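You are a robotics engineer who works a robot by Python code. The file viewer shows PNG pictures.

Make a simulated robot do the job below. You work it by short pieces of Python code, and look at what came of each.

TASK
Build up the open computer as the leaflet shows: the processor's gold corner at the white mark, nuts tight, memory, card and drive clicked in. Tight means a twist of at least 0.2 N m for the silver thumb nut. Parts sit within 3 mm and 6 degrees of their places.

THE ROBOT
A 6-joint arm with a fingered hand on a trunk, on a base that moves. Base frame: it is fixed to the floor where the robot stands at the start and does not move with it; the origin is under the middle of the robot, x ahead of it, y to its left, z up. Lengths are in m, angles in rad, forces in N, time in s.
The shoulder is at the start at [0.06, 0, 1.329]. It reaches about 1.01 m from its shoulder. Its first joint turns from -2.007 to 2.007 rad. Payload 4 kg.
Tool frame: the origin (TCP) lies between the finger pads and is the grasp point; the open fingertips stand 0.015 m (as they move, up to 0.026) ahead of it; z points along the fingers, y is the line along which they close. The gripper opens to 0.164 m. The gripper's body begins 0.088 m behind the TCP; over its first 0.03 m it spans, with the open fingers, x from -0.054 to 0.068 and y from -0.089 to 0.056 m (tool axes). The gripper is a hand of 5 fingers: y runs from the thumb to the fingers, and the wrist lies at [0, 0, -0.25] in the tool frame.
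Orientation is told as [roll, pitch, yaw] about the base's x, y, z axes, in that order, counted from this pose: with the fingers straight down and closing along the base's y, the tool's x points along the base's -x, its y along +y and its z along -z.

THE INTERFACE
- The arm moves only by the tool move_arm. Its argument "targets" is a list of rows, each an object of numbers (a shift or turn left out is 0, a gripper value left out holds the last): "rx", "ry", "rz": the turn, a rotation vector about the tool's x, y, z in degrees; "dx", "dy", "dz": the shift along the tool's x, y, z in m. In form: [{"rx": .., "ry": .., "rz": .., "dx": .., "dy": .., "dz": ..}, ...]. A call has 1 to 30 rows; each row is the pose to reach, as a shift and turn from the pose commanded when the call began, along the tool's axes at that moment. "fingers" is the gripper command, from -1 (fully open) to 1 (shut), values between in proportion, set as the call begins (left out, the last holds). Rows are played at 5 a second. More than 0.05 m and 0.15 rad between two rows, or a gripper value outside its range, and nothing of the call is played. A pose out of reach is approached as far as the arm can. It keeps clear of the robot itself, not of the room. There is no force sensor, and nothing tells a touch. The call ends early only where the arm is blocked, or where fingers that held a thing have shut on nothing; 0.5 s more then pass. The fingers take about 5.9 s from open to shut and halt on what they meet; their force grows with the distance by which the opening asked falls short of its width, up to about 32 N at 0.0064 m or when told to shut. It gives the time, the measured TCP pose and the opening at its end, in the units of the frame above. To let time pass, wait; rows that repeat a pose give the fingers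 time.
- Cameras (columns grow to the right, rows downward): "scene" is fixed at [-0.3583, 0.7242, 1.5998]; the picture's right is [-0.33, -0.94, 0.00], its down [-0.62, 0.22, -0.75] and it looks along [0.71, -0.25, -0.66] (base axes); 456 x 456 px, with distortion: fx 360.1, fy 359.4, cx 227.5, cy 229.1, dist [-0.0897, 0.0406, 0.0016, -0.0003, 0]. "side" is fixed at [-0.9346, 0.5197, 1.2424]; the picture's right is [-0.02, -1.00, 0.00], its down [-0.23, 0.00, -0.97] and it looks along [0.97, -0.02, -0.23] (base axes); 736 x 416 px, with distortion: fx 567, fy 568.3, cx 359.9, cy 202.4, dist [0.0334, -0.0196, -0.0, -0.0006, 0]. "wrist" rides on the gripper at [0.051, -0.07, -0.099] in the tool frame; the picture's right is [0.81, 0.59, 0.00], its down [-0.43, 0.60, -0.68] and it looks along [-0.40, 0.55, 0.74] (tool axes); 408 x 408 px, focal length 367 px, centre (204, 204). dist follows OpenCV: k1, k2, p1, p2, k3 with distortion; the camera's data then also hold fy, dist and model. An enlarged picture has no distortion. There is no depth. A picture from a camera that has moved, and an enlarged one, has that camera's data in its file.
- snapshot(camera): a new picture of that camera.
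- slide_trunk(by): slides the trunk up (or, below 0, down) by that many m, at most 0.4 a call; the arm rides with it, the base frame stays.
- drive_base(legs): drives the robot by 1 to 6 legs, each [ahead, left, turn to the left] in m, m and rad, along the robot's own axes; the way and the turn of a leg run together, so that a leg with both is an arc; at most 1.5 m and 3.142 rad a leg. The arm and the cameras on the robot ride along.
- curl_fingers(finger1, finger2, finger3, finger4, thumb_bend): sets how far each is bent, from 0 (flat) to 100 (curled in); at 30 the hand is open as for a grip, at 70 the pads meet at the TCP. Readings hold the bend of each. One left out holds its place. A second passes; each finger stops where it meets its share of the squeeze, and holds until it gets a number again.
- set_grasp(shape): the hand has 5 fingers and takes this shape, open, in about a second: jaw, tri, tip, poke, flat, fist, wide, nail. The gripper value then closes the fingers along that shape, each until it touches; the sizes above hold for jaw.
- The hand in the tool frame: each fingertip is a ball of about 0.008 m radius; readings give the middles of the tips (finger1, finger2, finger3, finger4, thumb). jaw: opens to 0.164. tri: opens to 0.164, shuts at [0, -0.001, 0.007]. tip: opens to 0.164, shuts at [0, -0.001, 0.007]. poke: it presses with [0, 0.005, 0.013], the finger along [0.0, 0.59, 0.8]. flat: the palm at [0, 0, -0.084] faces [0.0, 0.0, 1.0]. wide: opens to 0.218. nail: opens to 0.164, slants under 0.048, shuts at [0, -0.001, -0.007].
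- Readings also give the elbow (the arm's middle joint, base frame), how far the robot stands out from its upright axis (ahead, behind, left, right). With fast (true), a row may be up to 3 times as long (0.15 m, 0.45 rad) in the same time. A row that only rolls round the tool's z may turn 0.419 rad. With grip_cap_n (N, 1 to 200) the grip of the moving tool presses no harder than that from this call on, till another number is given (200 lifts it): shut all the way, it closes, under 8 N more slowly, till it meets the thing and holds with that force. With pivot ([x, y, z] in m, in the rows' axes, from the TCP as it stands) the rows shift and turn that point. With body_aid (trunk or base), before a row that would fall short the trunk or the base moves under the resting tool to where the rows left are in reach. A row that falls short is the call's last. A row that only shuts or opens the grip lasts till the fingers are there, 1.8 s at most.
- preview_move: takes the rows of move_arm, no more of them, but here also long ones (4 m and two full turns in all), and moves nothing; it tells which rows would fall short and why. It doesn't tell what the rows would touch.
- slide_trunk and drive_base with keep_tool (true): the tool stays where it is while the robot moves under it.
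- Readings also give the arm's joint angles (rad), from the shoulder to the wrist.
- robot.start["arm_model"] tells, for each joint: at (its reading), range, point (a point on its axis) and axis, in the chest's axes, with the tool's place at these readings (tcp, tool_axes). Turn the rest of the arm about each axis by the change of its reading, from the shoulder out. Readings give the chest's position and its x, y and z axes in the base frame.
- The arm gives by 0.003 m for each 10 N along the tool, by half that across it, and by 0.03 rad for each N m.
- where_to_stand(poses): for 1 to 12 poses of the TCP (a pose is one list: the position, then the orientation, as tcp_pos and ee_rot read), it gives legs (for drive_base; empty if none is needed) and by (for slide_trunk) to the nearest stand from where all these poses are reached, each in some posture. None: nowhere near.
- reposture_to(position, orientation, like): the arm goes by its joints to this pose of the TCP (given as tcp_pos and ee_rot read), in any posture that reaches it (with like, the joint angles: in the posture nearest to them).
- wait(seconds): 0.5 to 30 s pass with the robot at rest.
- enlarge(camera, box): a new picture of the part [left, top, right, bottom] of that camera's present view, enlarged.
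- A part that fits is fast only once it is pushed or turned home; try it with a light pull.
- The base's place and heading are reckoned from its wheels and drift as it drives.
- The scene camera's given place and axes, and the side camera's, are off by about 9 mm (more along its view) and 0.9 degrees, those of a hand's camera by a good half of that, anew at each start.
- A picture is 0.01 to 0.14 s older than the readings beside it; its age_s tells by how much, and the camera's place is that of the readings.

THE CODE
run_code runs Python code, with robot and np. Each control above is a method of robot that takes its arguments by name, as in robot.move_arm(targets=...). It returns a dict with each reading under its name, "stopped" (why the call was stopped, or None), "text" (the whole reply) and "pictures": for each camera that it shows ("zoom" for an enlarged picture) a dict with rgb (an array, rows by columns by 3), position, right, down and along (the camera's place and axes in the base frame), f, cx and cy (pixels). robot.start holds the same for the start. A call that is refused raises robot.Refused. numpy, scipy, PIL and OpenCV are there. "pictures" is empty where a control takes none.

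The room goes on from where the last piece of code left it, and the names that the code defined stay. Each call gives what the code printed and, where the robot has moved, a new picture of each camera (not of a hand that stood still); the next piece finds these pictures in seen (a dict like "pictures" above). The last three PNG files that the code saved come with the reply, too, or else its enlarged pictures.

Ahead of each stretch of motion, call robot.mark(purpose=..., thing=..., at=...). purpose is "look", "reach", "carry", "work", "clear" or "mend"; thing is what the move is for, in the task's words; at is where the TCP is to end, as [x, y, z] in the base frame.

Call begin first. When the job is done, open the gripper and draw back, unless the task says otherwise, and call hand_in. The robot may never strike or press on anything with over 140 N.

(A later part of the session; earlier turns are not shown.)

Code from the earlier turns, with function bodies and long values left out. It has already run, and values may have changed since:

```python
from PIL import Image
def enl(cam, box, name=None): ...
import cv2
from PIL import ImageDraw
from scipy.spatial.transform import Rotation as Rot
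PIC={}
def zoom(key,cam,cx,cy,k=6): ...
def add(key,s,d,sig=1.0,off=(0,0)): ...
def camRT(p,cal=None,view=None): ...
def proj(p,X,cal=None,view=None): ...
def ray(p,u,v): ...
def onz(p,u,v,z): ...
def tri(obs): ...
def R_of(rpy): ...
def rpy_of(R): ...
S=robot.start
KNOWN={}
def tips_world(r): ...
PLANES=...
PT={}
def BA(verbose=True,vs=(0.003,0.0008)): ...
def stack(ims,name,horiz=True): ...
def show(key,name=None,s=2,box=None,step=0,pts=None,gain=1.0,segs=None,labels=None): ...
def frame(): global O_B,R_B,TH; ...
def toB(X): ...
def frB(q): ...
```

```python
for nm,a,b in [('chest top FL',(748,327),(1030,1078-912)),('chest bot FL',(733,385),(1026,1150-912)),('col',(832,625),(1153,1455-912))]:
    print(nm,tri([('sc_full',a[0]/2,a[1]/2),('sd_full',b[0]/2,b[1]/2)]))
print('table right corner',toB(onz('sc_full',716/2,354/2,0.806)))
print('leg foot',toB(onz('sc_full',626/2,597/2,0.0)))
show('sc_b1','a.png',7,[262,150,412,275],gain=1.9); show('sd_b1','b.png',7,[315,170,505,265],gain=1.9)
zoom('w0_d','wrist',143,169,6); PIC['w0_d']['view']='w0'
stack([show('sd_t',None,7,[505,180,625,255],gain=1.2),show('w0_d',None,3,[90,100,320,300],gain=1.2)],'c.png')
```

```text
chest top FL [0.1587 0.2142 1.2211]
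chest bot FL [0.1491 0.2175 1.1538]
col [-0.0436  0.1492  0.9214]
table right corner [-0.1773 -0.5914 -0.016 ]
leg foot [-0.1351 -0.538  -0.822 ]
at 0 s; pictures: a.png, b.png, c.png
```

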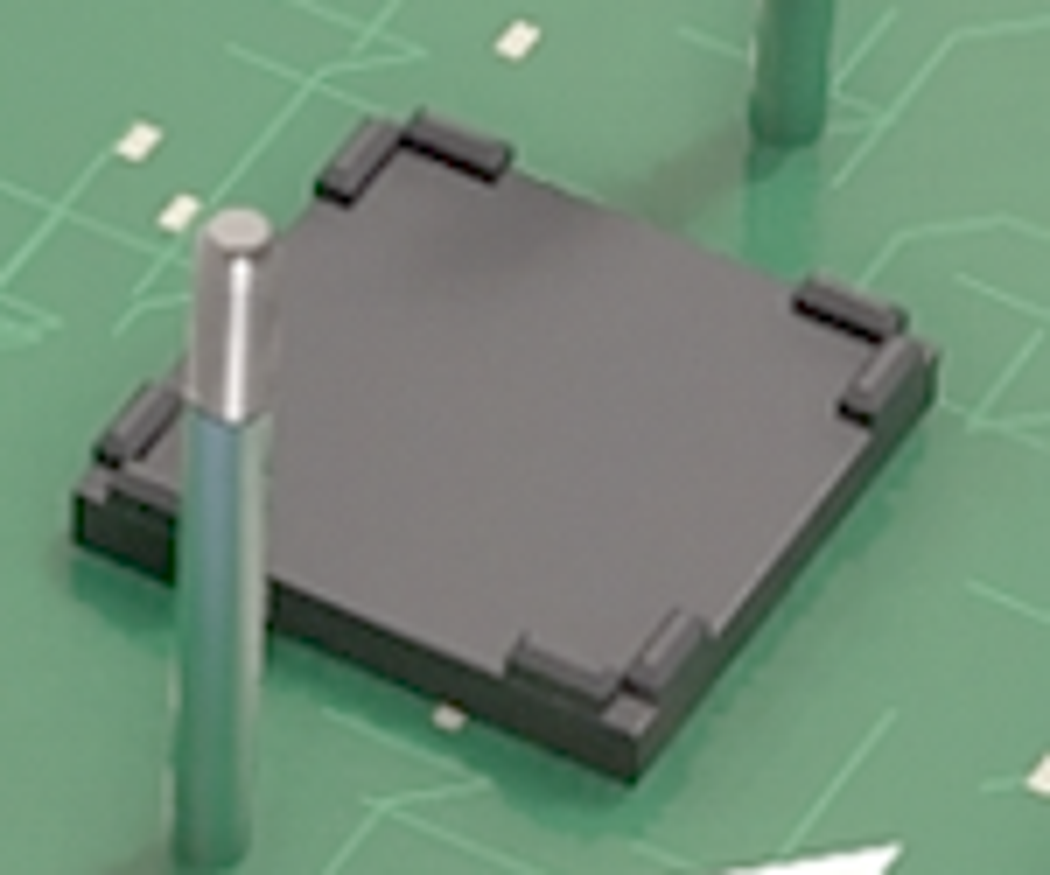

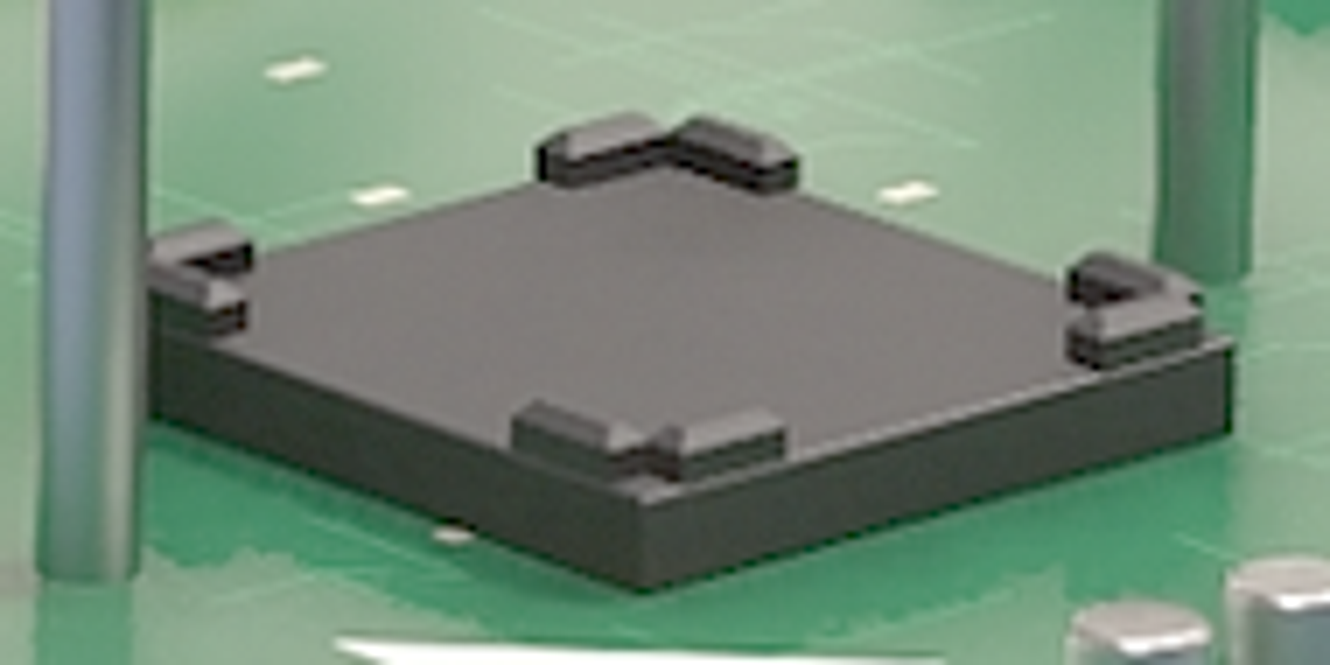

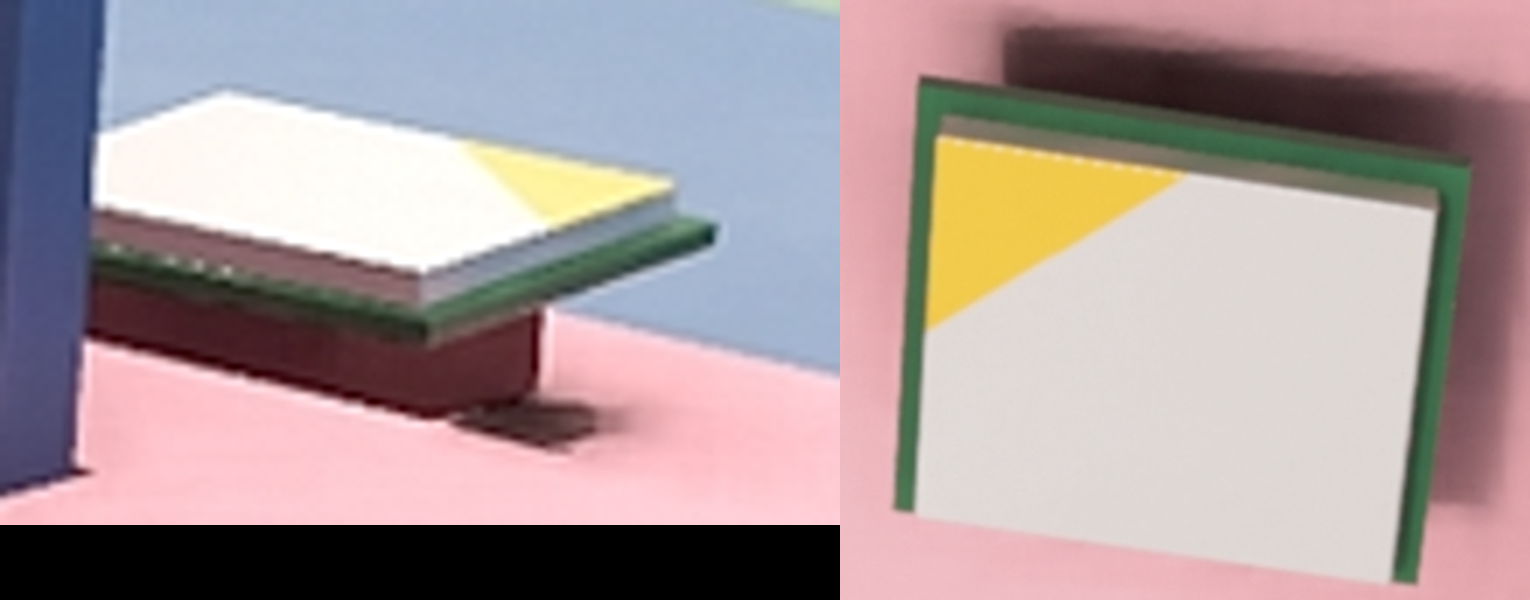

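```python
def hit(key,xy,s,off,ax,val):
    t,d=ray(key,xy[0]/s+off[0],xy[1]/s+off[1]); t=toB(t); d=d@R_B
    return (t+d*(val/1000-t[ax])/d[ax])*1000
def triB(*obs):
    return toB(tri([(k,xy[0]/s+off[0],xy[1]/s+off[1]) for k,xy,s,off in obs]))*1000
def height(key,xy,s,off,ns):
    t,d=ray(key,xy[0]/s+off[0],xy[1]/s+off[1]); t=toB(t); d=d@R_B
    l=((np.array(ns[:2])/1000-t[:2])@d[:2])/(d[:2]@d[:2]); return (t+d*l)*1000
np.set_printoptions(precision=2)
o=(315,170)
c=hit('sd_b1',(648,596),7,o,2,0); print('near bottom',c,'top',height('sd_b1',(648,503),7,o,c))
c=hit('sd_b1',(1231,432),7,o,2,0); print('right bottom',c,'top',height('sd_b1',(1234,338),7,o,c))
o2=(262,150)
for xy in [(632,785),(935,402),(73,540)]: print(hit('sc_b1',xy,7,o2,2,0))
for xy in [(540,181),(570,190),(668,165),(768,197),(799,187),(512,452),(787,461),(1068,360),(1100,371)]: print('guide',xy,hit('sd_b1',xy,7,o,2,5.7))
c=hit('sd_b1',(787,461),7,o,2,5.7); print(height('sd_b1',(787,428),7,o,c),height('sd_b1',(765,405),7,o,c+[1.2,.3,0]))
o=(90,100)
for xy in [(920,84),(1471,168),(1417,584),(893,510)]: print('substrate',hit('w0_d',(xy[0]-840,xy[1]),3,o,2,2.7))
for xy in [(937,135),(1437,210),(1391,583),(915,515)]: print('lid',hit('w0_d',(xy[0]-840,xy[1]),3,o,2,5.3))
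o=(505,180)
print(height('sd_t',(424,272),7,o,[-24.5,-430]),height('sd_t',(424,307),7,o,[-24.5,-430]))
print(height('sd_t',(426,322),7,o,[-27,-427.7]),height('sd_t',(426,343),7,o,[-27,-427.7]))
for xy in [(440,420),(537,390),(87,338)]: print('rib',hit('sd_t',xy,7,o,2,-12.1))
show('sc_b2','a.png',4,[70,85,370,300],gain=2.2); show('sd_b2','b.png',4,[190,95,550,260],gain=2.2); 
stack([show('sc_b1',None,6,[105,55,240,195],gain=1.0),show('sd_b1',None,5,[150,105,360,195],gain=1.0)],'c.png',False)
```

```text
near bottom [-51.9   83.49  -0.  ] top [-51.8   83.58   5.4 ]
right bottom [-51.32  37.3    0.  ] top [-51.32  37.29   5.57]
[-52.04  83.68  -0.  ]
[-52.44  37.92   0.  ]
[-6.13 83.58  0.  ]
guide (540, 181) [-5.96 48.15  5.7 ]
guide (570, 190) [-8.28 47.98  5.7 ]
guide (668, 165) [-8.32 40.2   5.7 ]
guide (768, 197) [-16.31  39.92   5.7 ]
guide (799, 187) [-16.04  37.18   5.7 ]
guide (512, 452) [-41.25  83.92   5.7 ]
guide (787, 461) [-51.89  72.99   5.7 ]
guide (1068, 360) [-48.64  47.82   5.7 ]
guide (1100, 371) [-51.18  47.82   5.7 ]
[-51.85  73.02   7.62] [-50.52  73.46   8.71]
substrate [ -23.09 -467.49    2.7 ]
substrate [ -26.65 -428.27    2.7 ]
substrate [  12.74 -424.75    2.7 ]
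substrate [  16.49 -464.07    2.7 ]
lid [ -20.96 -465.58    5.3 ]
lid [ -24.25 -430.03    5.3 ]
lid [  11.   -426.81    5.3 ]
lid [  14.3  -462.31    5.3 ]
[ -24.57 -430.05    5.4 ] [ -24.72 -430.14    2.91]
[ -26.72 -427.51    2.67] [ -26.8  -427.57    1.18]
rib [ -10.73 -454.13  -12.1 ]
rib [ -10.1  -466.66  -12.1 ]
rib [  18.37 -453.64  -12.1 ]
at 0 s; pictures: a.png, b.png, c.png
```

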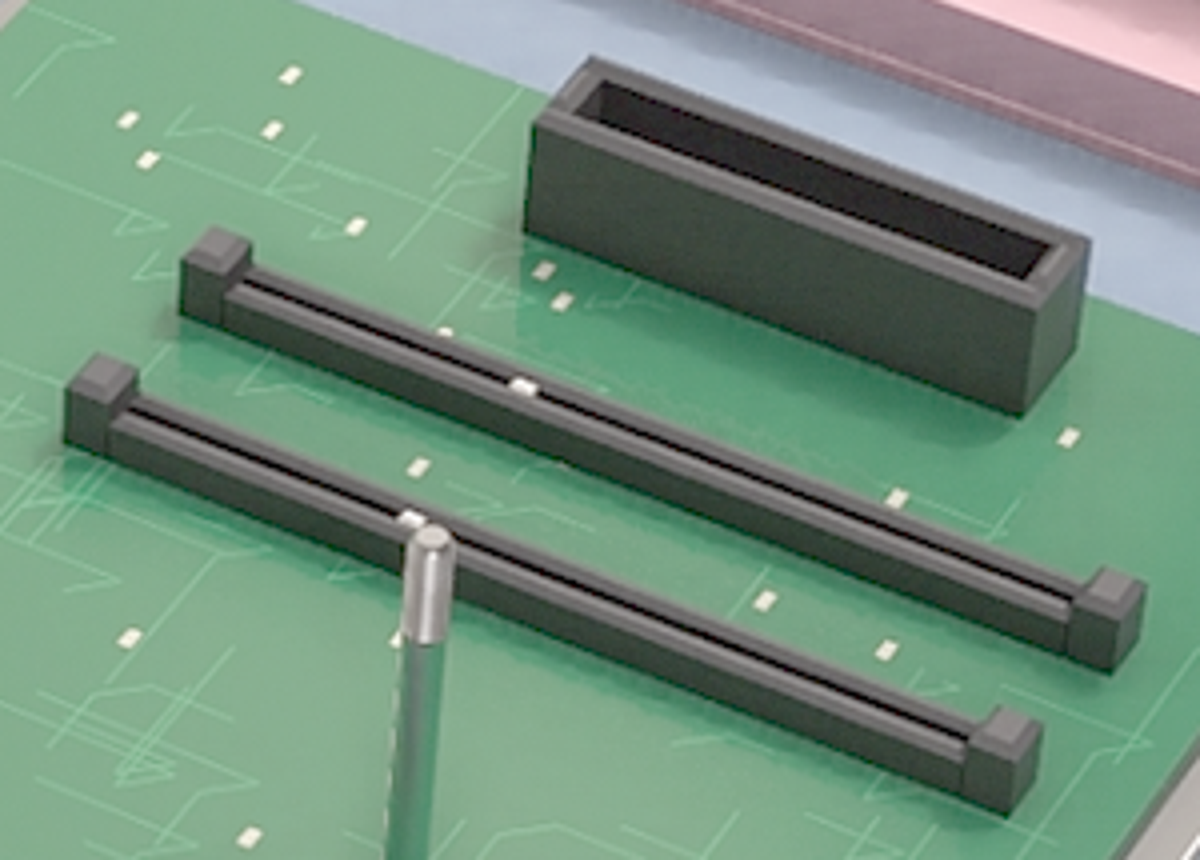

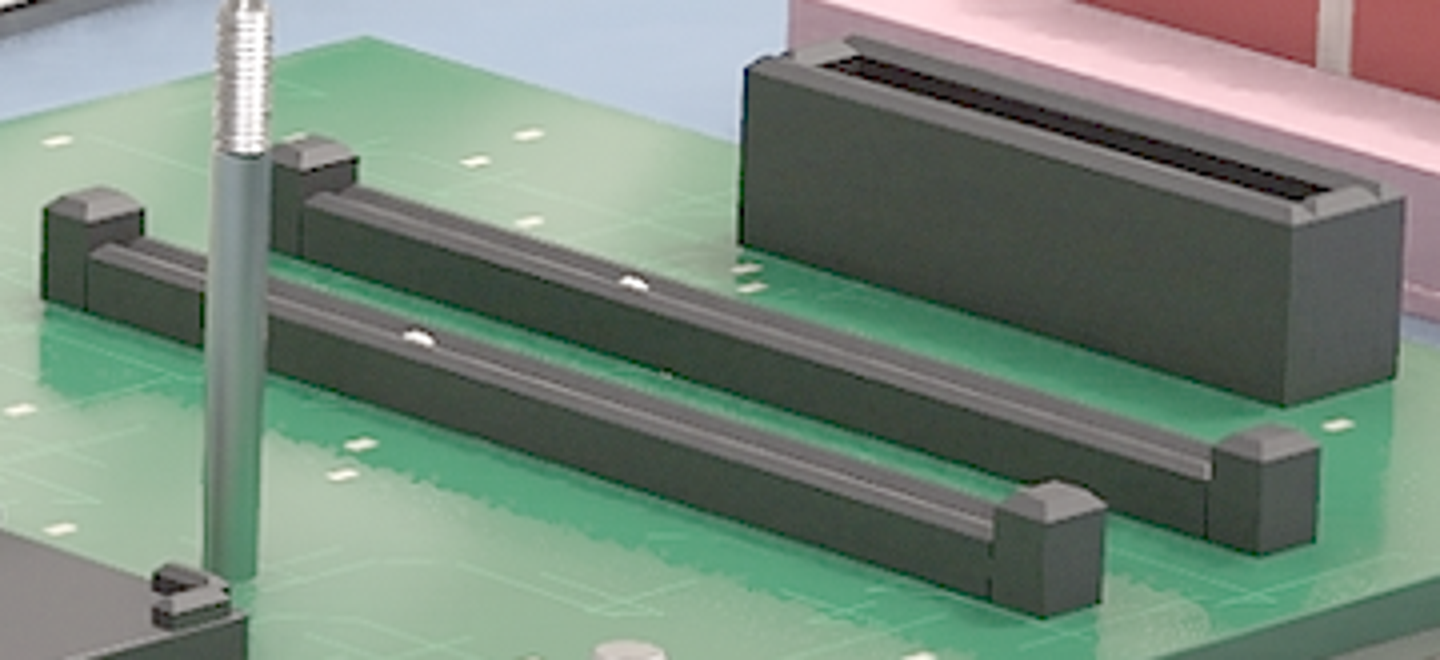

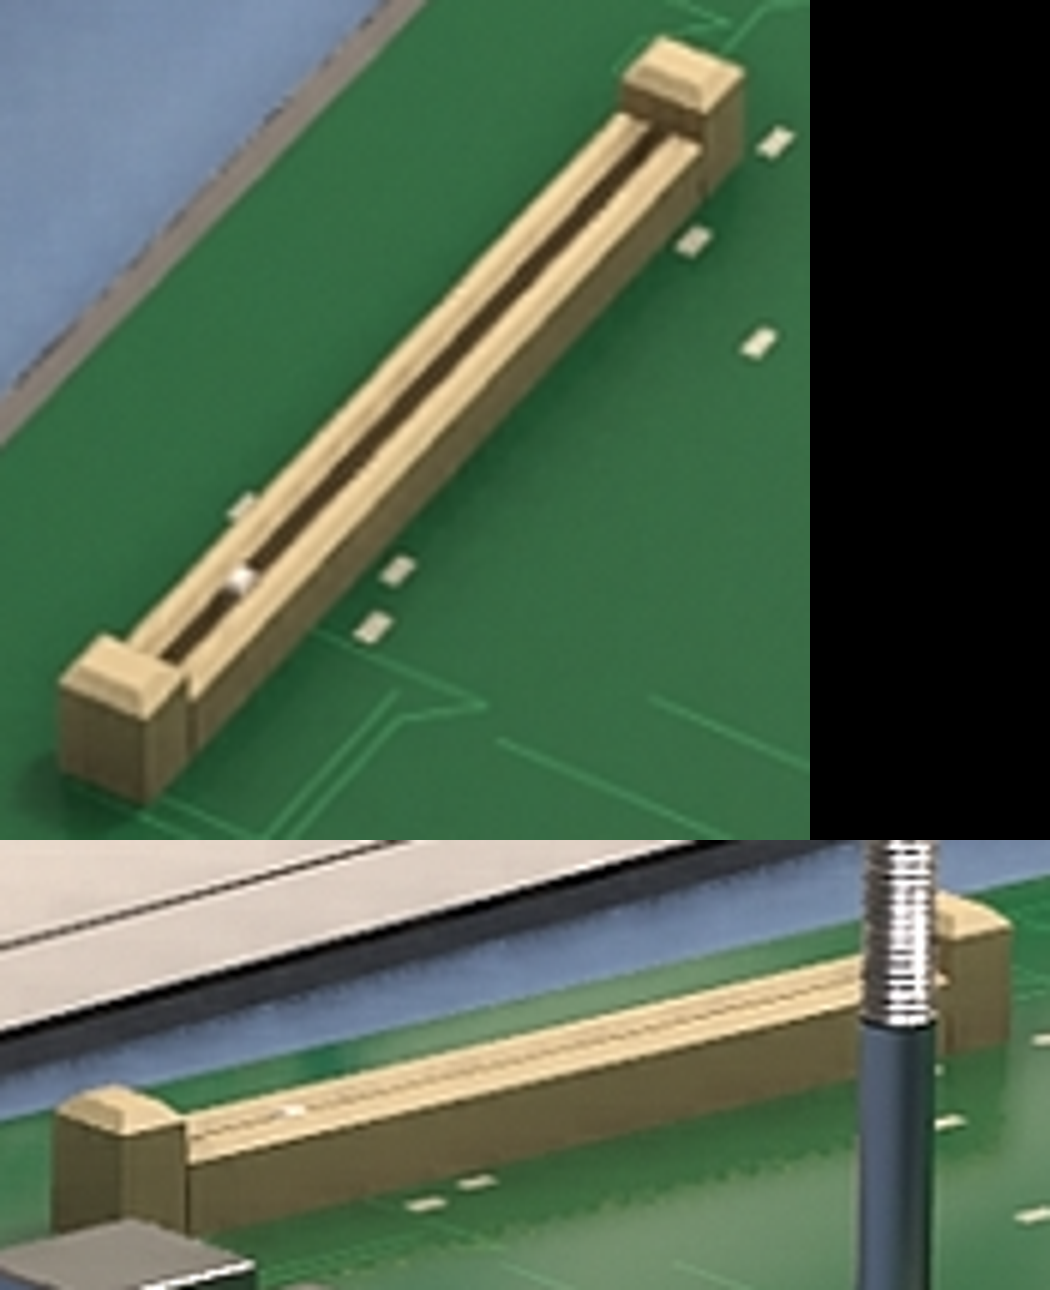

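```python
import inspect
try: print(inspect.signature(robot.move_arm), robot.move_arm.__doc__)
except Exception as e: print(e)
LAST=dict(S); LOG=[]
CMD=[np.array(S['tcp_pos']),R_of(S['ee_rot'])]
def Rpsi(psi): return R_of([0,0,TH+np.radians(psi-90)])
def psi_of(R): y=R[:,1]@R_B; return np.degrees(np.arctan2(y[1],y[0]))
def note(r,pr=True):
    global LAST
    LAST=r; LOG.append(({k:v for k,v in r.items() if k!='pictures'},CMD[0].copy(),CMD[1].copy()))
    if pr:
        R=R_of(r['ee_rot'])
        print('t',r.get('clock'),'stop',r['stopped'],'| tcpB',toB(r['tcp_pos'])*1000,'psi %.1f'%psi_of(R),'tilt',np.degrees((R[:,2]@R_B)[:2]),'| meas-cmd',(np.array(r['tcp_pos'])-CMD[0])@R_B*1000,'| w',r['grip_width'],'bend',r['bend'],'q7',r['joint angles'][-1])
    return r
def rows_for(way,v=0.2,w=0.65,acc=0.5,nmin=1):
    # way: list of (pos, R or None); rounded corners, smooth speed
    P=[CMD[0]];Rs=[CMD[1]]
    for p,R in way: P.append(np.asarray(p,float)); Rs.append(Rs[-1] if R is None else R)
    T=[max(np.linalg.norm(P[i+1]-P[i])/v,Rot.from_matrix(Rs[i].T@Rs[i+1]).magnitude()/w,1e-3) for i in range(len(way))]
    tt=np.concatenate([[0],np.cumsum(T)]); L=tt[-1]
    ta=min(acc,L); n=max(nmin,int(np.ceil((L+ta)/0.2-1e-6))); tot=L+ta
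    from scipy.spatial.transform import Slerp
    sl=Slerp(tt,Rot.from_matrix(np.array(Rs))); out=[]
    for k in range(1,n+1):
        t=tot*k/n
        u=t*t/(2*ta) if t<ta else (L-(tot-t)**2/(2*ta) if t>tot-ta else t-ta/2)
        u=min(max(u,0),L)
        out.append((np.array([np.interp(u,tt,[p[j] for p in P]) for j in range(3)]),sl(u).as_matrix()))
    return out
def to_rows(poses):
    rows=[]
    for p,R in poses:
        d=CMD[1].T@(p-CMD[0]); rv=np.degrees(Rot.from_matrix(CMD[1].T@R).as_rotvec())
        rows.append(dict(dx=float(d[0]),dy=float(d[1]),dz=float(d[2]),rx=float(rv[0]),ry=float(rv[1]),rz=float(rv[2])))
    return rows
def play(poses,pr=True,**kw):
    r=None
    while poses:
        ch,poses=poses[:30],poses[30:]
        r=robot.move_arm(targets=to_rows(ch),**kw); kw={}
        CMD[0],CMD[1]=ch[-1][0].copy(),ch[-1][1].copy()
        note(r,pr)
        if r['stopped']: print(r['text']); break
    return r
def go(way,v=0.2,w=0.65,acc=0.5,nmin=1,**kw): return play(rows_for(way,v,w,acc,nmin),**kw)
def B(n,s,z): return frB(np.array([n,s,z])/1000.)
def rel(n=0,s=0,z=0): return CMD[0]+R_B@np.array([n,s,z])/1000.
def fing(width): return float(np.clip(1-2*width/0.164,-1,1))
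def mark(p,t,at): robot.mark(purpose=p,thing=t,at=[float(a) for a in at])
ps=rows_for([(B(-5,-450,125),Rpsi(95.4))]); print(len(ps),toB(CMD[0]))
print(robot.preview_move(targets=to_rows(ps))['text'])
try: print(robot.preview_move(targets=to_rows(ps),fingers=0.2)['text'])
except Exception as e: print('ERR',e)
```

```text
(**given) None
10 [-0.24 -0.42  0.29]
every row is in reach
fingertips at the last pose, as now bent (base frame): [[0.649, -0.077, 0.941], [0.602, 0.018, 0.941], [0.678, 0.092, 0.941], [0.771, 0.041, 0.941], [0.753, -0.063, 0.941]]
every row is in reach
fingertips at the last pose, as now bent (base frame): [[0.649, -0.077, 0.941], [0.602, 0.018, 0.941], [0.678, 0.092, 0.941], [0.771, 0.041, 0.941], [0.753, -0.063, 0.941]]
at 0 s; pictures: scene, wrist, side
```

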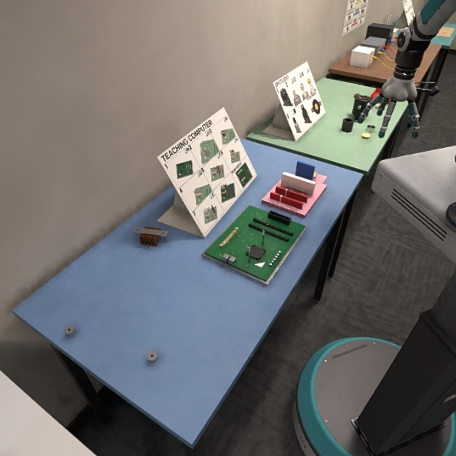

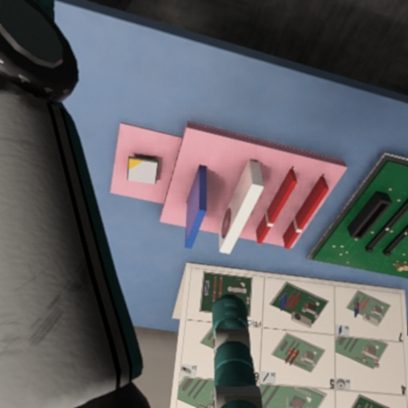

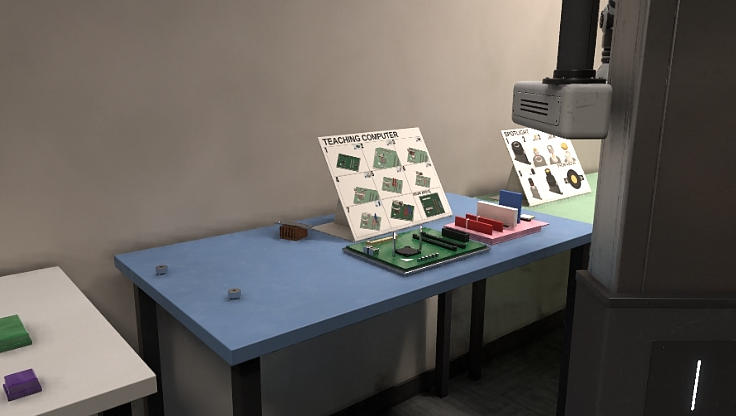

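```python
mark('reach','processor',B(-5,-450,22))
note(robot.set_grasp(shape='tri')); print(np.array(LAST['fingertips'])*1000)
r=go([(B(-5.4,-443,120),Rpsi(95.3))],v=0.11,fingers=fing(0.060))
print(r['text'])
```

```text
t 0.9 stop None | tcpB [-238.5  -423.11  290.6 ] psi 51.5 tilt [0. 0.] | meas-cmd [-0.28 -0.03  0.3 ] | w 0.1641 bend [8.0, 30.0, 30.0, 8.0, 21.0] q7 -1.845
[[ 110.6  -35.6   -8.6]
 [  52.3   73.2    6.3]
 [ -52.6   73.2    6.6]
 [-110.3  -35.9   -9.1]
 [   0.   -89.9    7.7]]
t 5.2 stop None | tcpB [  -7.4  -440.92  120.5 ] psi 95.2 tilt [-0.28 -0.08] | meas-cmd [-2.    2.08  0.5 ] | w 0.0592 bend [0.0, 56.0, 56.0, 0.0, 55.0] q7 -2.316
clock: 5.2
tcp_pos: [0.6841, 0.0085, 0.9425]
ee_rot: [-0.001, 0.005, 0.761]
grip_width: 0.0592
shape: tri
bend: [0.0, 56.0, 56.0, 0.0, 55.0]
fingertips: [[0.1121, -0.0363, -0.0097], [0.0221, 0.0302, 0.006], [-0.0225, 0.03, 0.0067], [-0.1123, -0.0359, -0.0107], [-0.0001, -0.0381, 0.0075]]
joint angles: [-0.012, 1.049, 0.0, 1.367, -0.003, 0.726, -2.316]
elbow: [0.3862, 0.0014, 1.4718]
joints allow a turn about the tool's z of: [5.236, -0.698]
trunk travel left (down, up): [-0.857, 0.133]
robot x, y, heading: [-0.0021, 0.0025, 0.002]
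stands out: [0.805, 0.308, 0.308, 0.308]
chest position: [0.0026, 0.0008, 1.3287]
chest axes: [[1.0, 0.0, -0.0022], [0.0, 1.0, -0.0009], [0.0022, 0.0009, 1.0]]
at 5 s; pictures: scene, wrist, side
```

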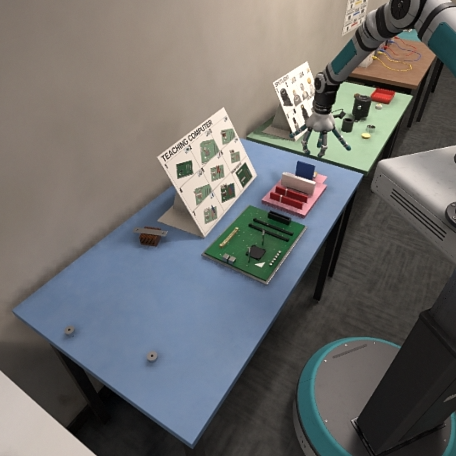

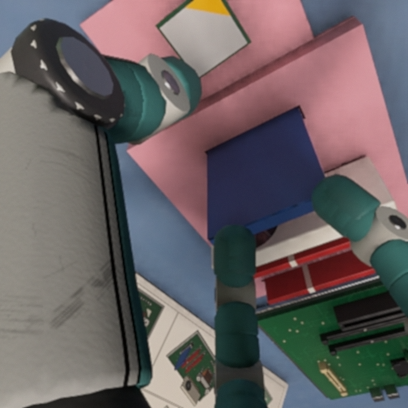

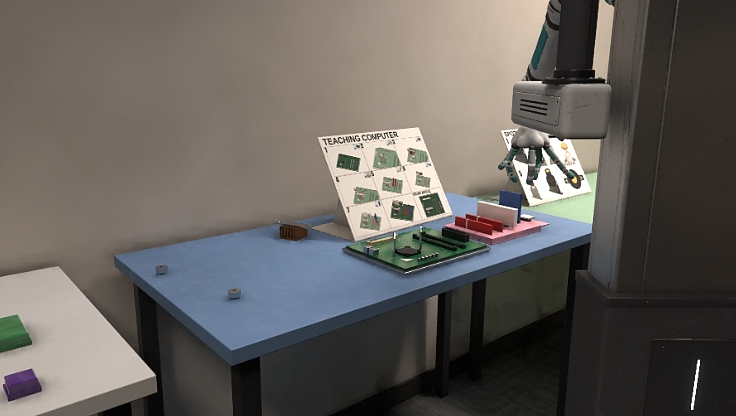

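```python
READ={}
def wview(name,k=3,region=None):
    # mosaic of enlarged wrist pictures
    n=408//k; big=np.zeros((408*k,408*k,3),np.uint8); p=None
    for i in range(k):
        for j in range(k):
            box=[j*n,i*n,(j+1)*n,(i+1)*n]
            if region is not None and (box[2]<=region[0] or box[0]>=region[2] or box[3]<=region[1] or box[1]>=region[3]): continue
            p=robot.enlarge(camera='wrist',box=box)['pictures']['zoom']
            big[i*408:(i+1)*408,j*408:(j+1)*408]=p['rgb']
    q=dict(p); q.update(rgb=big,cx=204.*k,cy=204.*k,cam='wrist',view=name); PIC[name]=q
    READ[name]=({k:v for k,v in LAST.items() if k!='pictures'},CMD[0].copy(),CMD[1].copy())
    return q
def zat(key,cam,X,k=6):
    p=S['pictures'][cam]; pp=dict(p); pp['cam']=cam
    R,t=camRT(pp); q=(np.asarray(X)-t)@R; x,y=q[0]/q[2],q[1]/q[2]; r2=x*x+y*y; d=p['dist']; g=1+d[0]*r2+d[1]*r2*r2
    return zoom(key,cam,p['f']*x*g+p['cx'],p['fy']*y*g+p['cy'],k)
wview('w1'); tw=tips_world(LAST)
print((PIC['w1']['position']-np.array(LAST['tcp_pos']))@R_of(LAST['ee_rot'])*1000,(PIC['w0_a']['position']-np.array(S['tcp_pos']))@R_of(S['ee_rot'])*1000)
nm=[n for n in PT if not n.startswith('f0')]
show('w1','a.png',1,pts=list(proj('w1',np.array([PT[n] for n in nm])))+list(proj('w1',tw)),labels=nm+['f1','f2','f3','f4','th'],gain=1.2)
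zat('sc_h1','scene',LAST['tcp_pos']+np.array([0,0,.03]),5); zat('sd_h1','side',LAST['tcp_pos']+np.array([0,0,.03]),6)
show('sc_h1','b.png',2,pts=proj('sc_h1',tw),gain=1.3); show('sd_h1','c.png',2,pts=proj('sd_h1',tw),gain=1.3)
```

```text
[ 50.14 -69.92 -99.28] [ 49.93 -69.95 -97.57]
at 5 s; pictures: a.png, b.png, c.png
```

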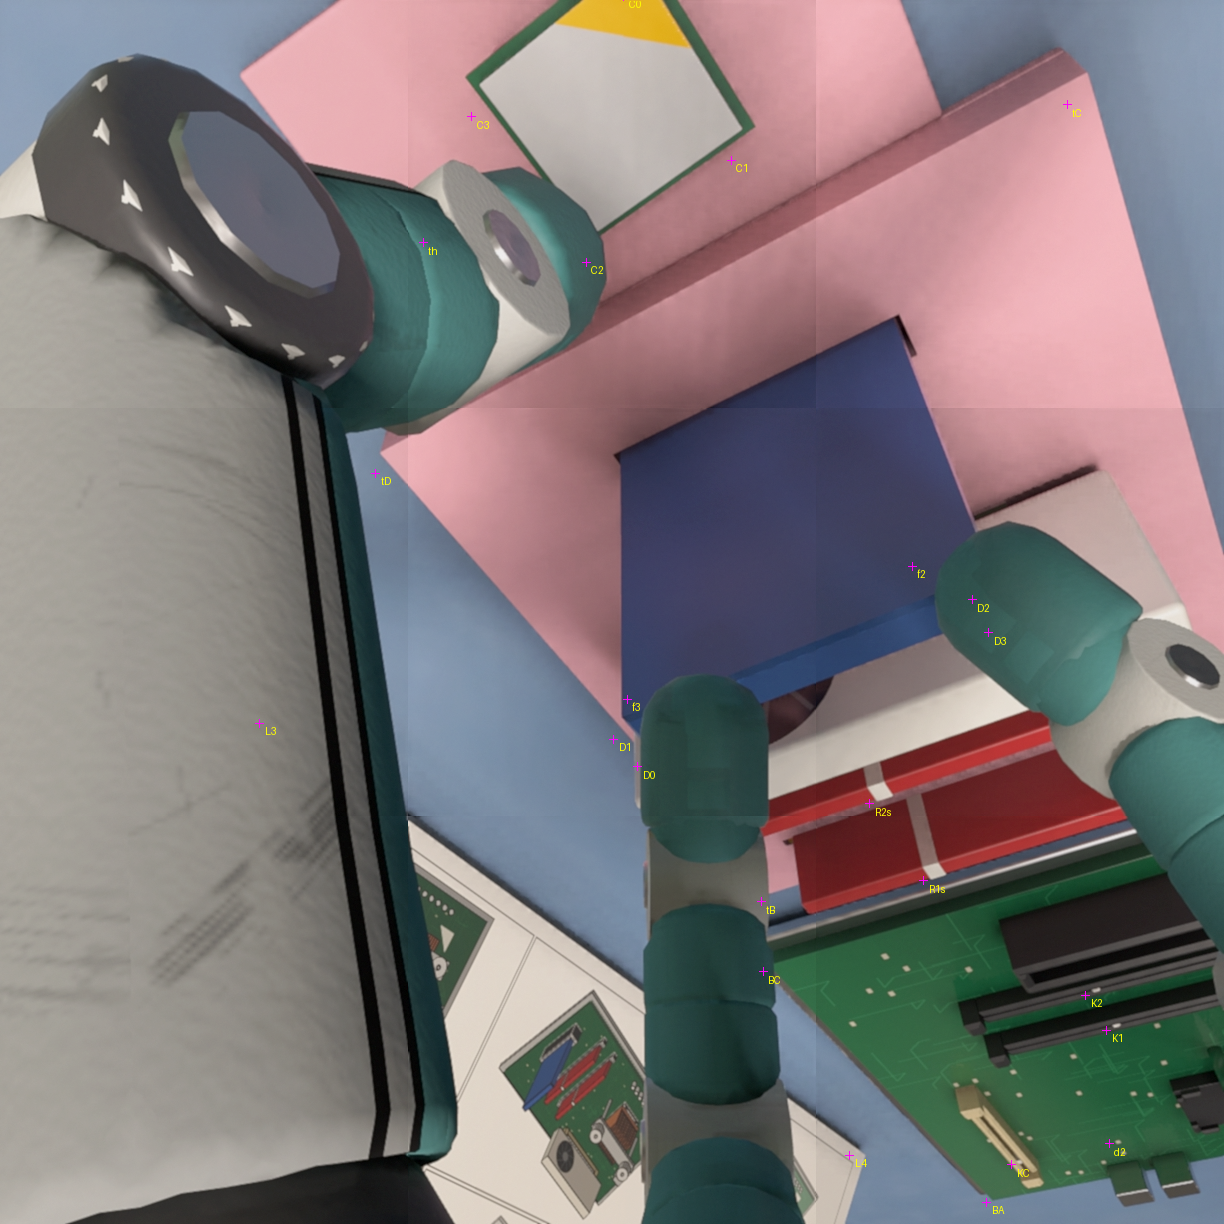

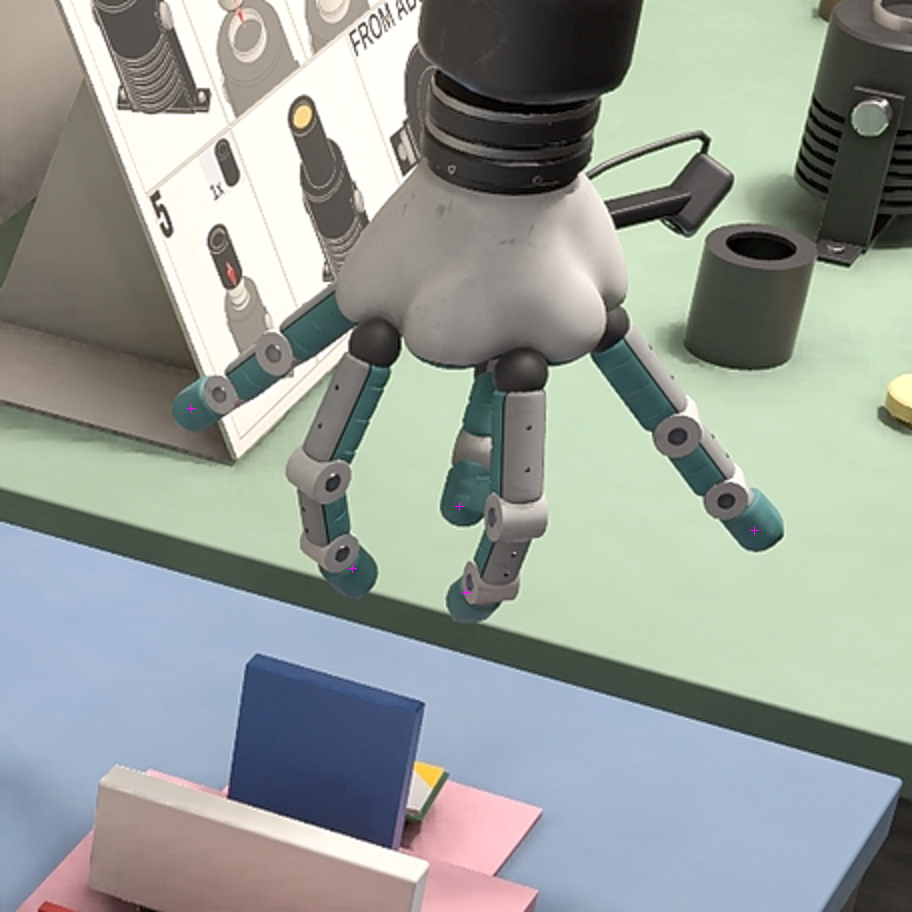

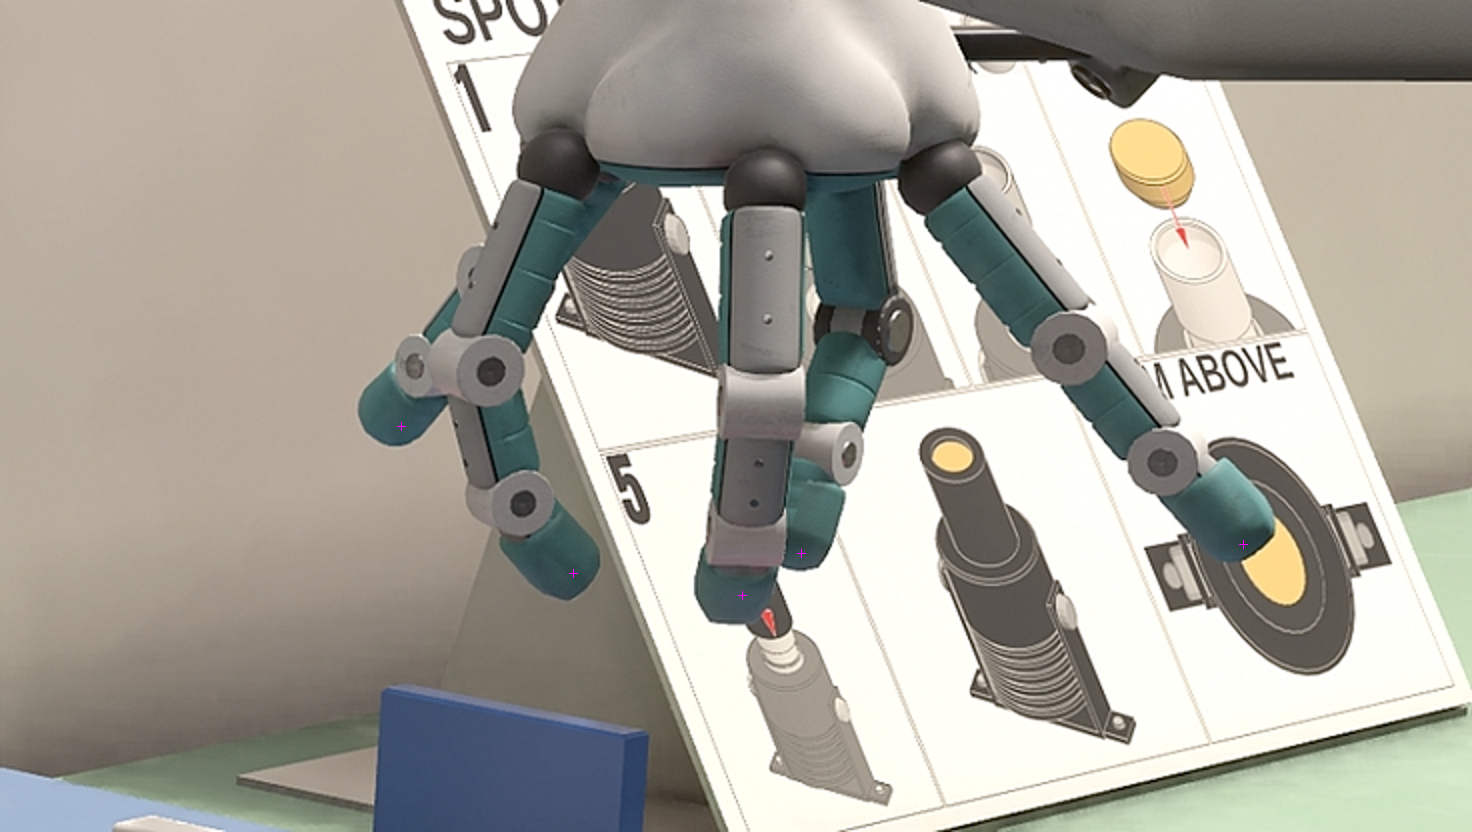

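```python
add('w1',1,dict(C3=(479,84),C1=(742,127),tC=(1088,73),tD=(381,452),D1=(623,716),R2s=(880,791),R1s=(935,871),K2=(1096,990),K1=(1116,1026),d2=(1118,1141),L4=(864,1153)),1.2)
for i in range(5): KNOWN['f1_%d'%i]=(tw[i],0.001)
add('sc_h1',2,{'f1_0':(760,527),'f1_1':(470,600),'f1_2':(356,575),'f1_3':(193,409),'f1_4':(461,505)},1.5)
add('sd_h1',2,{'f1_0':(1238,525),'f1_1':(732,588),'f1_2':(566,565),'f1_3':(392,412),'f1_4':(803,538)},2)
add('w1',1,{'f1_1':(1003,592),'f1_2':(704,735),'f1_4':(530,258)},8)
np.set_printoptions(precision=4)
sd=BA()
CT=np.array([.051,-.07,-.099])
for k in ['w0_a','w1']:
    p=PIC[k]; r=S if k=='w0_a' else LAST
    print(p['position']-R_of(r['ee_rot'])@CT, r['tcp_pos']); print(R_of(r['ee_rot']).T@p['R0'])
print(CMD[0])
for n in ['f1_1','f1_2','f1_4','f0_0']: print(n,PT[n]-KNOWN[n][0])
print(PT['C1'],sd['C1'])
```

```text
scene [ 0.0028 -0.0017  0.0027 -0.0062 -0.0066  0.0089] sd [0.0017 0.0022 0.002  0.0033 0.0024 0.003 ]
side [-0.     -0.0028 -0.0058 -0.0011  0.0021  0.0025] sd [0.0011 0.0023 0.0013 0.0041 0.0018 0.0038]
wrist [-0.0008 -0.0026 -0.0051 -0.0119  0.0027  0.0038] sd [0.0024 0.0031 0.0029 0.0011 0.0009 0.001 ]
w0 [ 0.0011 -0.0002  0.0003  0.0001 -0.0001  0.0005]
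w1 [-0.0005 -0.0019  0.0002  0.0002  0.0002 -0.0004]
sc_b1 12 rms 0.28 []
sd_b1 13 rms 0.36 []
sd_b2 3 rms 0.55 []
sd_t 11 rms 0.35 []
sc_t 13 rms 0.36 []
sc_b2 2 rms 0.75 []
w0_a 11 rms 0.37 []
w0_b 4 rms 0.52 []
w0_c 4 rms 0.32 []
sc_h0 5 rms 0.89 []
sd_n 2 rms 0.28 []
sc_n1 1 rms 0.29 []
sc_n2 1 rms 0.24 []
sc_c 11 rms 0.22 []
sd_c 10 rms 0.26 []
sc_full 6 rms 0.48 []
sd_full 6 rms 0.33 []
w1 14 rms 3.15 []
sc_h1 5 rms 1.33 []
sd_h1 5 rms 1.38 []
[ 0.4933 -0.121   1.1109] [0.4922, -0.121, 1.1123]
[[ 0.8097 -0.432  -0.3973]
 [ 0.5869  0.5961  0.548 ]
 [ 0.0001 -0.6768  0.7362]]
[0.6847 0.0091 0.9428] [0.6841, 0.0085, 0.9425]
[[ 0.8088 -0.4314 -0.3996]
 [ 0.588   0.5943  0.5487]
 [ 0.0007 -0.6788  0.7344]]
[0.687  0.0081 0.942 ]
f1_1 [-0.0006  0.0002 -0.0009]
f1_2 [-0.0006  0.0003 -0.0005]
f1_4 [-0.0002 -0.0012  0.0003]
f0_0 [-0.0002 -0.0003  0.0003]
[0.6737 0.0008 0.821 ] [0.0008 0.0006 0.0008]
at 5 s; pictures: none, as the robot has not moved
```

```python
frame()
CMD[0]=np.array([0.6846,0.009,0.9427])
from scipy import ndimage as ndi
def dots(key):
    p=PIC[key]; a=p['rgb'].astype(float); R,t=camRT(p)
    red=a[...,0]; sc=p['f']/np.linalg.norm(t-O_B)/1000
    ks=int(max(15,sc*12))|1
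    bg=cv2.morphologyEx(cv2.GaussianBlur(red,(0,0),1),cv2.MORPH_OPEN,np.ones((ks,ks)))
    th=red-bg; m=(th>45)&(a[...,0]>0.88*a[...,1])
    lab,n=ndi.label(m); out=[]
    for i,sl in enumerate(ndi.find_objects(lab)):
        y0,y1,x0,x1=sl[0].start,sl[0].stop,sl[1].start,sl[1].stop
        pad=5
        if y0<pad or x0<pad or y1>a.shape[0]-pad or x1>a.shape[1]-pad: continue
        s2=(slice(y0-pad,y1+pad),slice(x0-pad,x1+pad)); mm=lab[s2]==i+1
        inner=ndi.binary_dilation(mm,iterations=2); ring=ndi.binary_dilation(mm,iterations=5)&~ndi.binary_dilation(mm,iterations=3)
        c=a[s2][ring]
        if ((c[:,1]>1.1*c[:,0])&(c[:,1]>1.1*c[:,2])&(c[:,1]>35)).mean()<0.97: continue
        b=np.median(c[:,0]); top=np.percentile(red[s2][mm],80)
        w=np.clip((red[s2]-b)/(top-b)*1.6-.3,0,1)*inner; yy,xx=np.mgrid[s2]
        u,v=(w*xx).sum()/w.sum()+.5,(w*yy).sum()/w.sum()+.5
        X=onz(p,u,v,O_B[2]); q=toB(X)*1000
        ar=np.linalg.norm(np.cross(onz(p,u+1,v,O_B[2])-X,onz(p,u,v+1,O_B[2])-X))*1e6*w.sum()
        if abs(q[0])<112 and abs(q[1])<147 and 4<ar<11: out.append((u,v,q,ar))
    return out
DOT={}
def match_dots(key,new=True,tol=1.5,sig=0.5,pr=True):
    ds=dots(key); nm=[n for n in PLANES['board'] if n.startswith('q')]
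    pos={n:(toB(PT[n])*1000 if n in PT else DOT[n]) for n in nm}; sh=np.zeros(3)
    if nm and ds:
        D=np.array([pos[n] for n in nm]); Q=np.array([d[2] for d in ds]); best=(0,0)
        for q in Q:
            for d in D:
                if np.linalg.norm(d-q)<9:
                    e=np.linalg.norm(Q[:,None]+(d-q)-D[None],axis=2).min(1); scr=((e<tol).sum(),-np.linalg.norm(d-q))
                    if scr>best: best=scr; sh=d-q
    k=0
    for u,v,q,ar in ds:
        e=[np.linalg.norm(pos[n]-q-sh) for n in nm]
        if e and min(e)<tol: n=nm[int(np.argmin(e))]; k+=1
        elif new and (not e or min(e)>3.5): n='q%d'%len(DOT); DOT[n]=q+sh; PLANES['board'].append(n)
        else: continue
        add(key,1,{n:(u,v)},sig)
    if pr: print(key,'dots',len(ds),'matched',k,'shift',sh.round(2),'area',np.median([d[3] for d in ds]) if ds else 0)
for k in ['sc_b2','sc_b1','w0_c','sd_b1','sd_b2','w1']: match_dots(k,tol=2)
sd=BA(); frame(); np.set_printoptions(precision=2)
print(np.degrees(TH),O_B*1000)
for n in ['BA','P1','P2','K1','K2','KC','C0','C1','C2','C3','D1','N1','N2','H1','H2','TBL1']: print(n,toB(PT[n])*1000)
print('cmd',toB(CMD[0])*1000,psi_of(CMD[1]))
```

```text
sc_b2 dots 22 matched 0 shift [0. 0. 0.] area 6.6084719992507965
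sc_b1 dots 17 matched 12 shift [0.01 0.03 0.  ] area 6.839518366673354
w0_c dots 10 matched 8 shift [-0.43 -0.89  0.  ] area 9.689115202355115
sd_b1 dots 13 matched 9 shift [-0.25  0.13  0.  ] area 7.251508859113141
sd_b2 dots 13 matched 12 shift [-0.58  0.14  0.  ] area 7.102629834268834
w1 dots 19 matched 17 shift [-0.03 -0.9   0.  ] area 9.662583285020121
scene [ 0.0027 -0.0022  0.0029 -0.0056 -0.0069  0.0087] sd [0.0015 0.002  0.0018 0.0031 0.0022 0.0029]
side [-0.0003 -0.0032 -0.0054 -0.0003  0.0014  0.0022] sd [0.0007 0.0023 0.001  0.0039 0.0013 0.0037]
wrist [-0.0003 -0.002  -0.0046 -0.0119  0.003   0.004 ] sd [0.0022 0.0027 0.0026 0.001  0.0009 0.001 ]
w0 [ 0.0003 -0.0004  0.0002  0.0001  0.0001  0.0007]
w1 [-0.0003 -0.001   0.0003  0.0003  0.     -0.0006]
sc_b1 29 rms 0.21 []
sd_b1 26 rms 0.28 []
sd_b2 15 rms 0.43 []
sd_t 11 rms 0.38 []
sc_t 13 rms 0.41 []
sc_b2 24 rms 0.29 []
w0_a 11 rms 0.37 []
w0_b 4 rms 0.50 []
w0_c 14 rms 0.44 []
sc_h0 5 rms 0.88 []
sd_n 2 rms 0.24 []
sc_n1 1 rms 0.31 []
sc_n2 1 rms 0.17 []
sc_c 11 rms 0.21 []
sd_c 10 rms 0.25 []
sc_full 6 rms 0.51 []
sd_full 6 rms 0.36 []
w1 33 rms 2.06 []
sc_h1 5 rms 1.34 []
sd_h1 5 rms 1.42 []
38.382215167936515 [423.37 356.12 816.47]
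BA [106.36 141.38   0.01]
P1 [-29.68 105.98  61.  ]
P2 [-29.99  18.27  60.99]
K1 [  0.24 -40.06   7.19]
K2 [  0.11 -72.95   7.13]
KC [75.31 77.44  7.29]
C0 [ -20.98 -469.19    4.58]
C1 [ -24.48 -433.76    4.57]
C2 [  10.96 -430.01    4.58]
C3 [  14.52 -466.05    4.58]
D1 [  34.48 -379.02   87.04]
N1 [ 13.4  494.12   0.14]
N2 [239.82 554.34   0.14]
H1 [337.45 189.87  21.57]
H2 [255.91 157.22  21.57]
TBL1 [-179.42  596.99  -16.  ]
cmd [ -10.75 -434.3   126.23] 95.35089903427837
at 5 s; pictures: none, as the robot has not moved
```

```python
def toT(X): return (np.asarray(X)-CMD[0])@CMD[1]*1000
for nm,a,b in [('f3 mid',(333,481),(490,370)),('f3 dist',(343,553),(524,504)),('f3 base',(375,341),(559,168)),('f2 base',(521,372),(765,188)),('f1 mid',(677,436),(1066,348))]:
    X=tri([('sc_h1',a[0]/2,a[1]/2),('sd_h1',b[0]/2,b[1]/2)]); print(nm,toB(X)*1000,toT(X))
```

```text
f3 mid [  13.21 -374.85  167.74] [-29.4   56.96 -41.51]
f3 dist [   8.24 -384.63  135.  ] [-23.54  47.69  -8.77]
f3 base [  12.94 -396.51  214.25] [-27.12  35.42 -88.02]
f2 base [ -41.7  -399.56  214.93] [ 27.58  37.48 -88.7 ]
f1 mid [ -87.94 -456.    177.84] [ 78.87 -14.4  -51.6 ]
at 5 s; pictures: none, as the robot has not moved
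```

```python
def Rx(d): return Rot.from_euler('x',d,degrees=True).as_matrix()
def Ry(d): return Rot.from_euler('y',d,degrees=True).as_matrix()
def Rz(d): return Rot.from_euler('z',d,degrees=True).as_matrix()
Rg=Rpsi(95.6)@Rx(-1.0); print('z axis',Rg[:,2]@R_B)
r=go([(B(-5.2,-448.5,56),Rg)],v=0.08,fingers=fing(0.052))
print(np.array(r['fingertips'])*1000)
def look(tag,X=None,wr=True,dz=0.02,gain=1.3,extra=None):
    tw=tips_world(LAST); X=np.array(LAST['tcp_pos'])+[0,0,dz] if X is None else X
    pts=tw if extra is None else np.vstack([tw,extra])
    if wr:
        wview('w'+tag); nm=[n for n in PT if n[0] not in 'fq']
        show('w'+tag,'a.png',1,pts=list(proj('w'+tag,np.array([PT[n] for n in nm])))+list(proj('w'+tag,tw)),labels=nm+['f1','f2','f3','f4','th'],gain=1.2)
    zat('sc_h'+tag,'scene',X,6); zat('sd_h'+tag,'side',X,6)
    show('sc_h'+tag,'b.png',2,pts=proj('sc_h'+tag,pts),gain=gain); show('sd_h'+tag,'c.png',2,pts=proj('sd_h'+tag,pts),gain=gain)
look('2',dz=0)
print((PIC['w2']['position']-CMD[1]@CT-CMD[0])@R_B*1000)
```

```text
z axis [-0.    0.02 -1.  ]
t 7.1 stop None | tcpB [  -6.3  -451.23   56.03] psi 95.7 tilt [-0.12  0.62] | meas-cmd [-1.1  -2.73  0.03] | w 0.0533 bend [0.0, 57.0, 57.0, 0.0, 57.0] q7 -2.354
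[[ 113.   -36.1  -11. ]
 [  20.7   27.8    6. ]
 [ -20.2   27.9    5.7]
 [-113.5  -36.7  -10.2]
 [   0.1  -34.1    6.8]]
[-0.64 -1.02 -0.93]
at 7 s; pictures: scene, wrist, side, a.png, b.png, c.png
```

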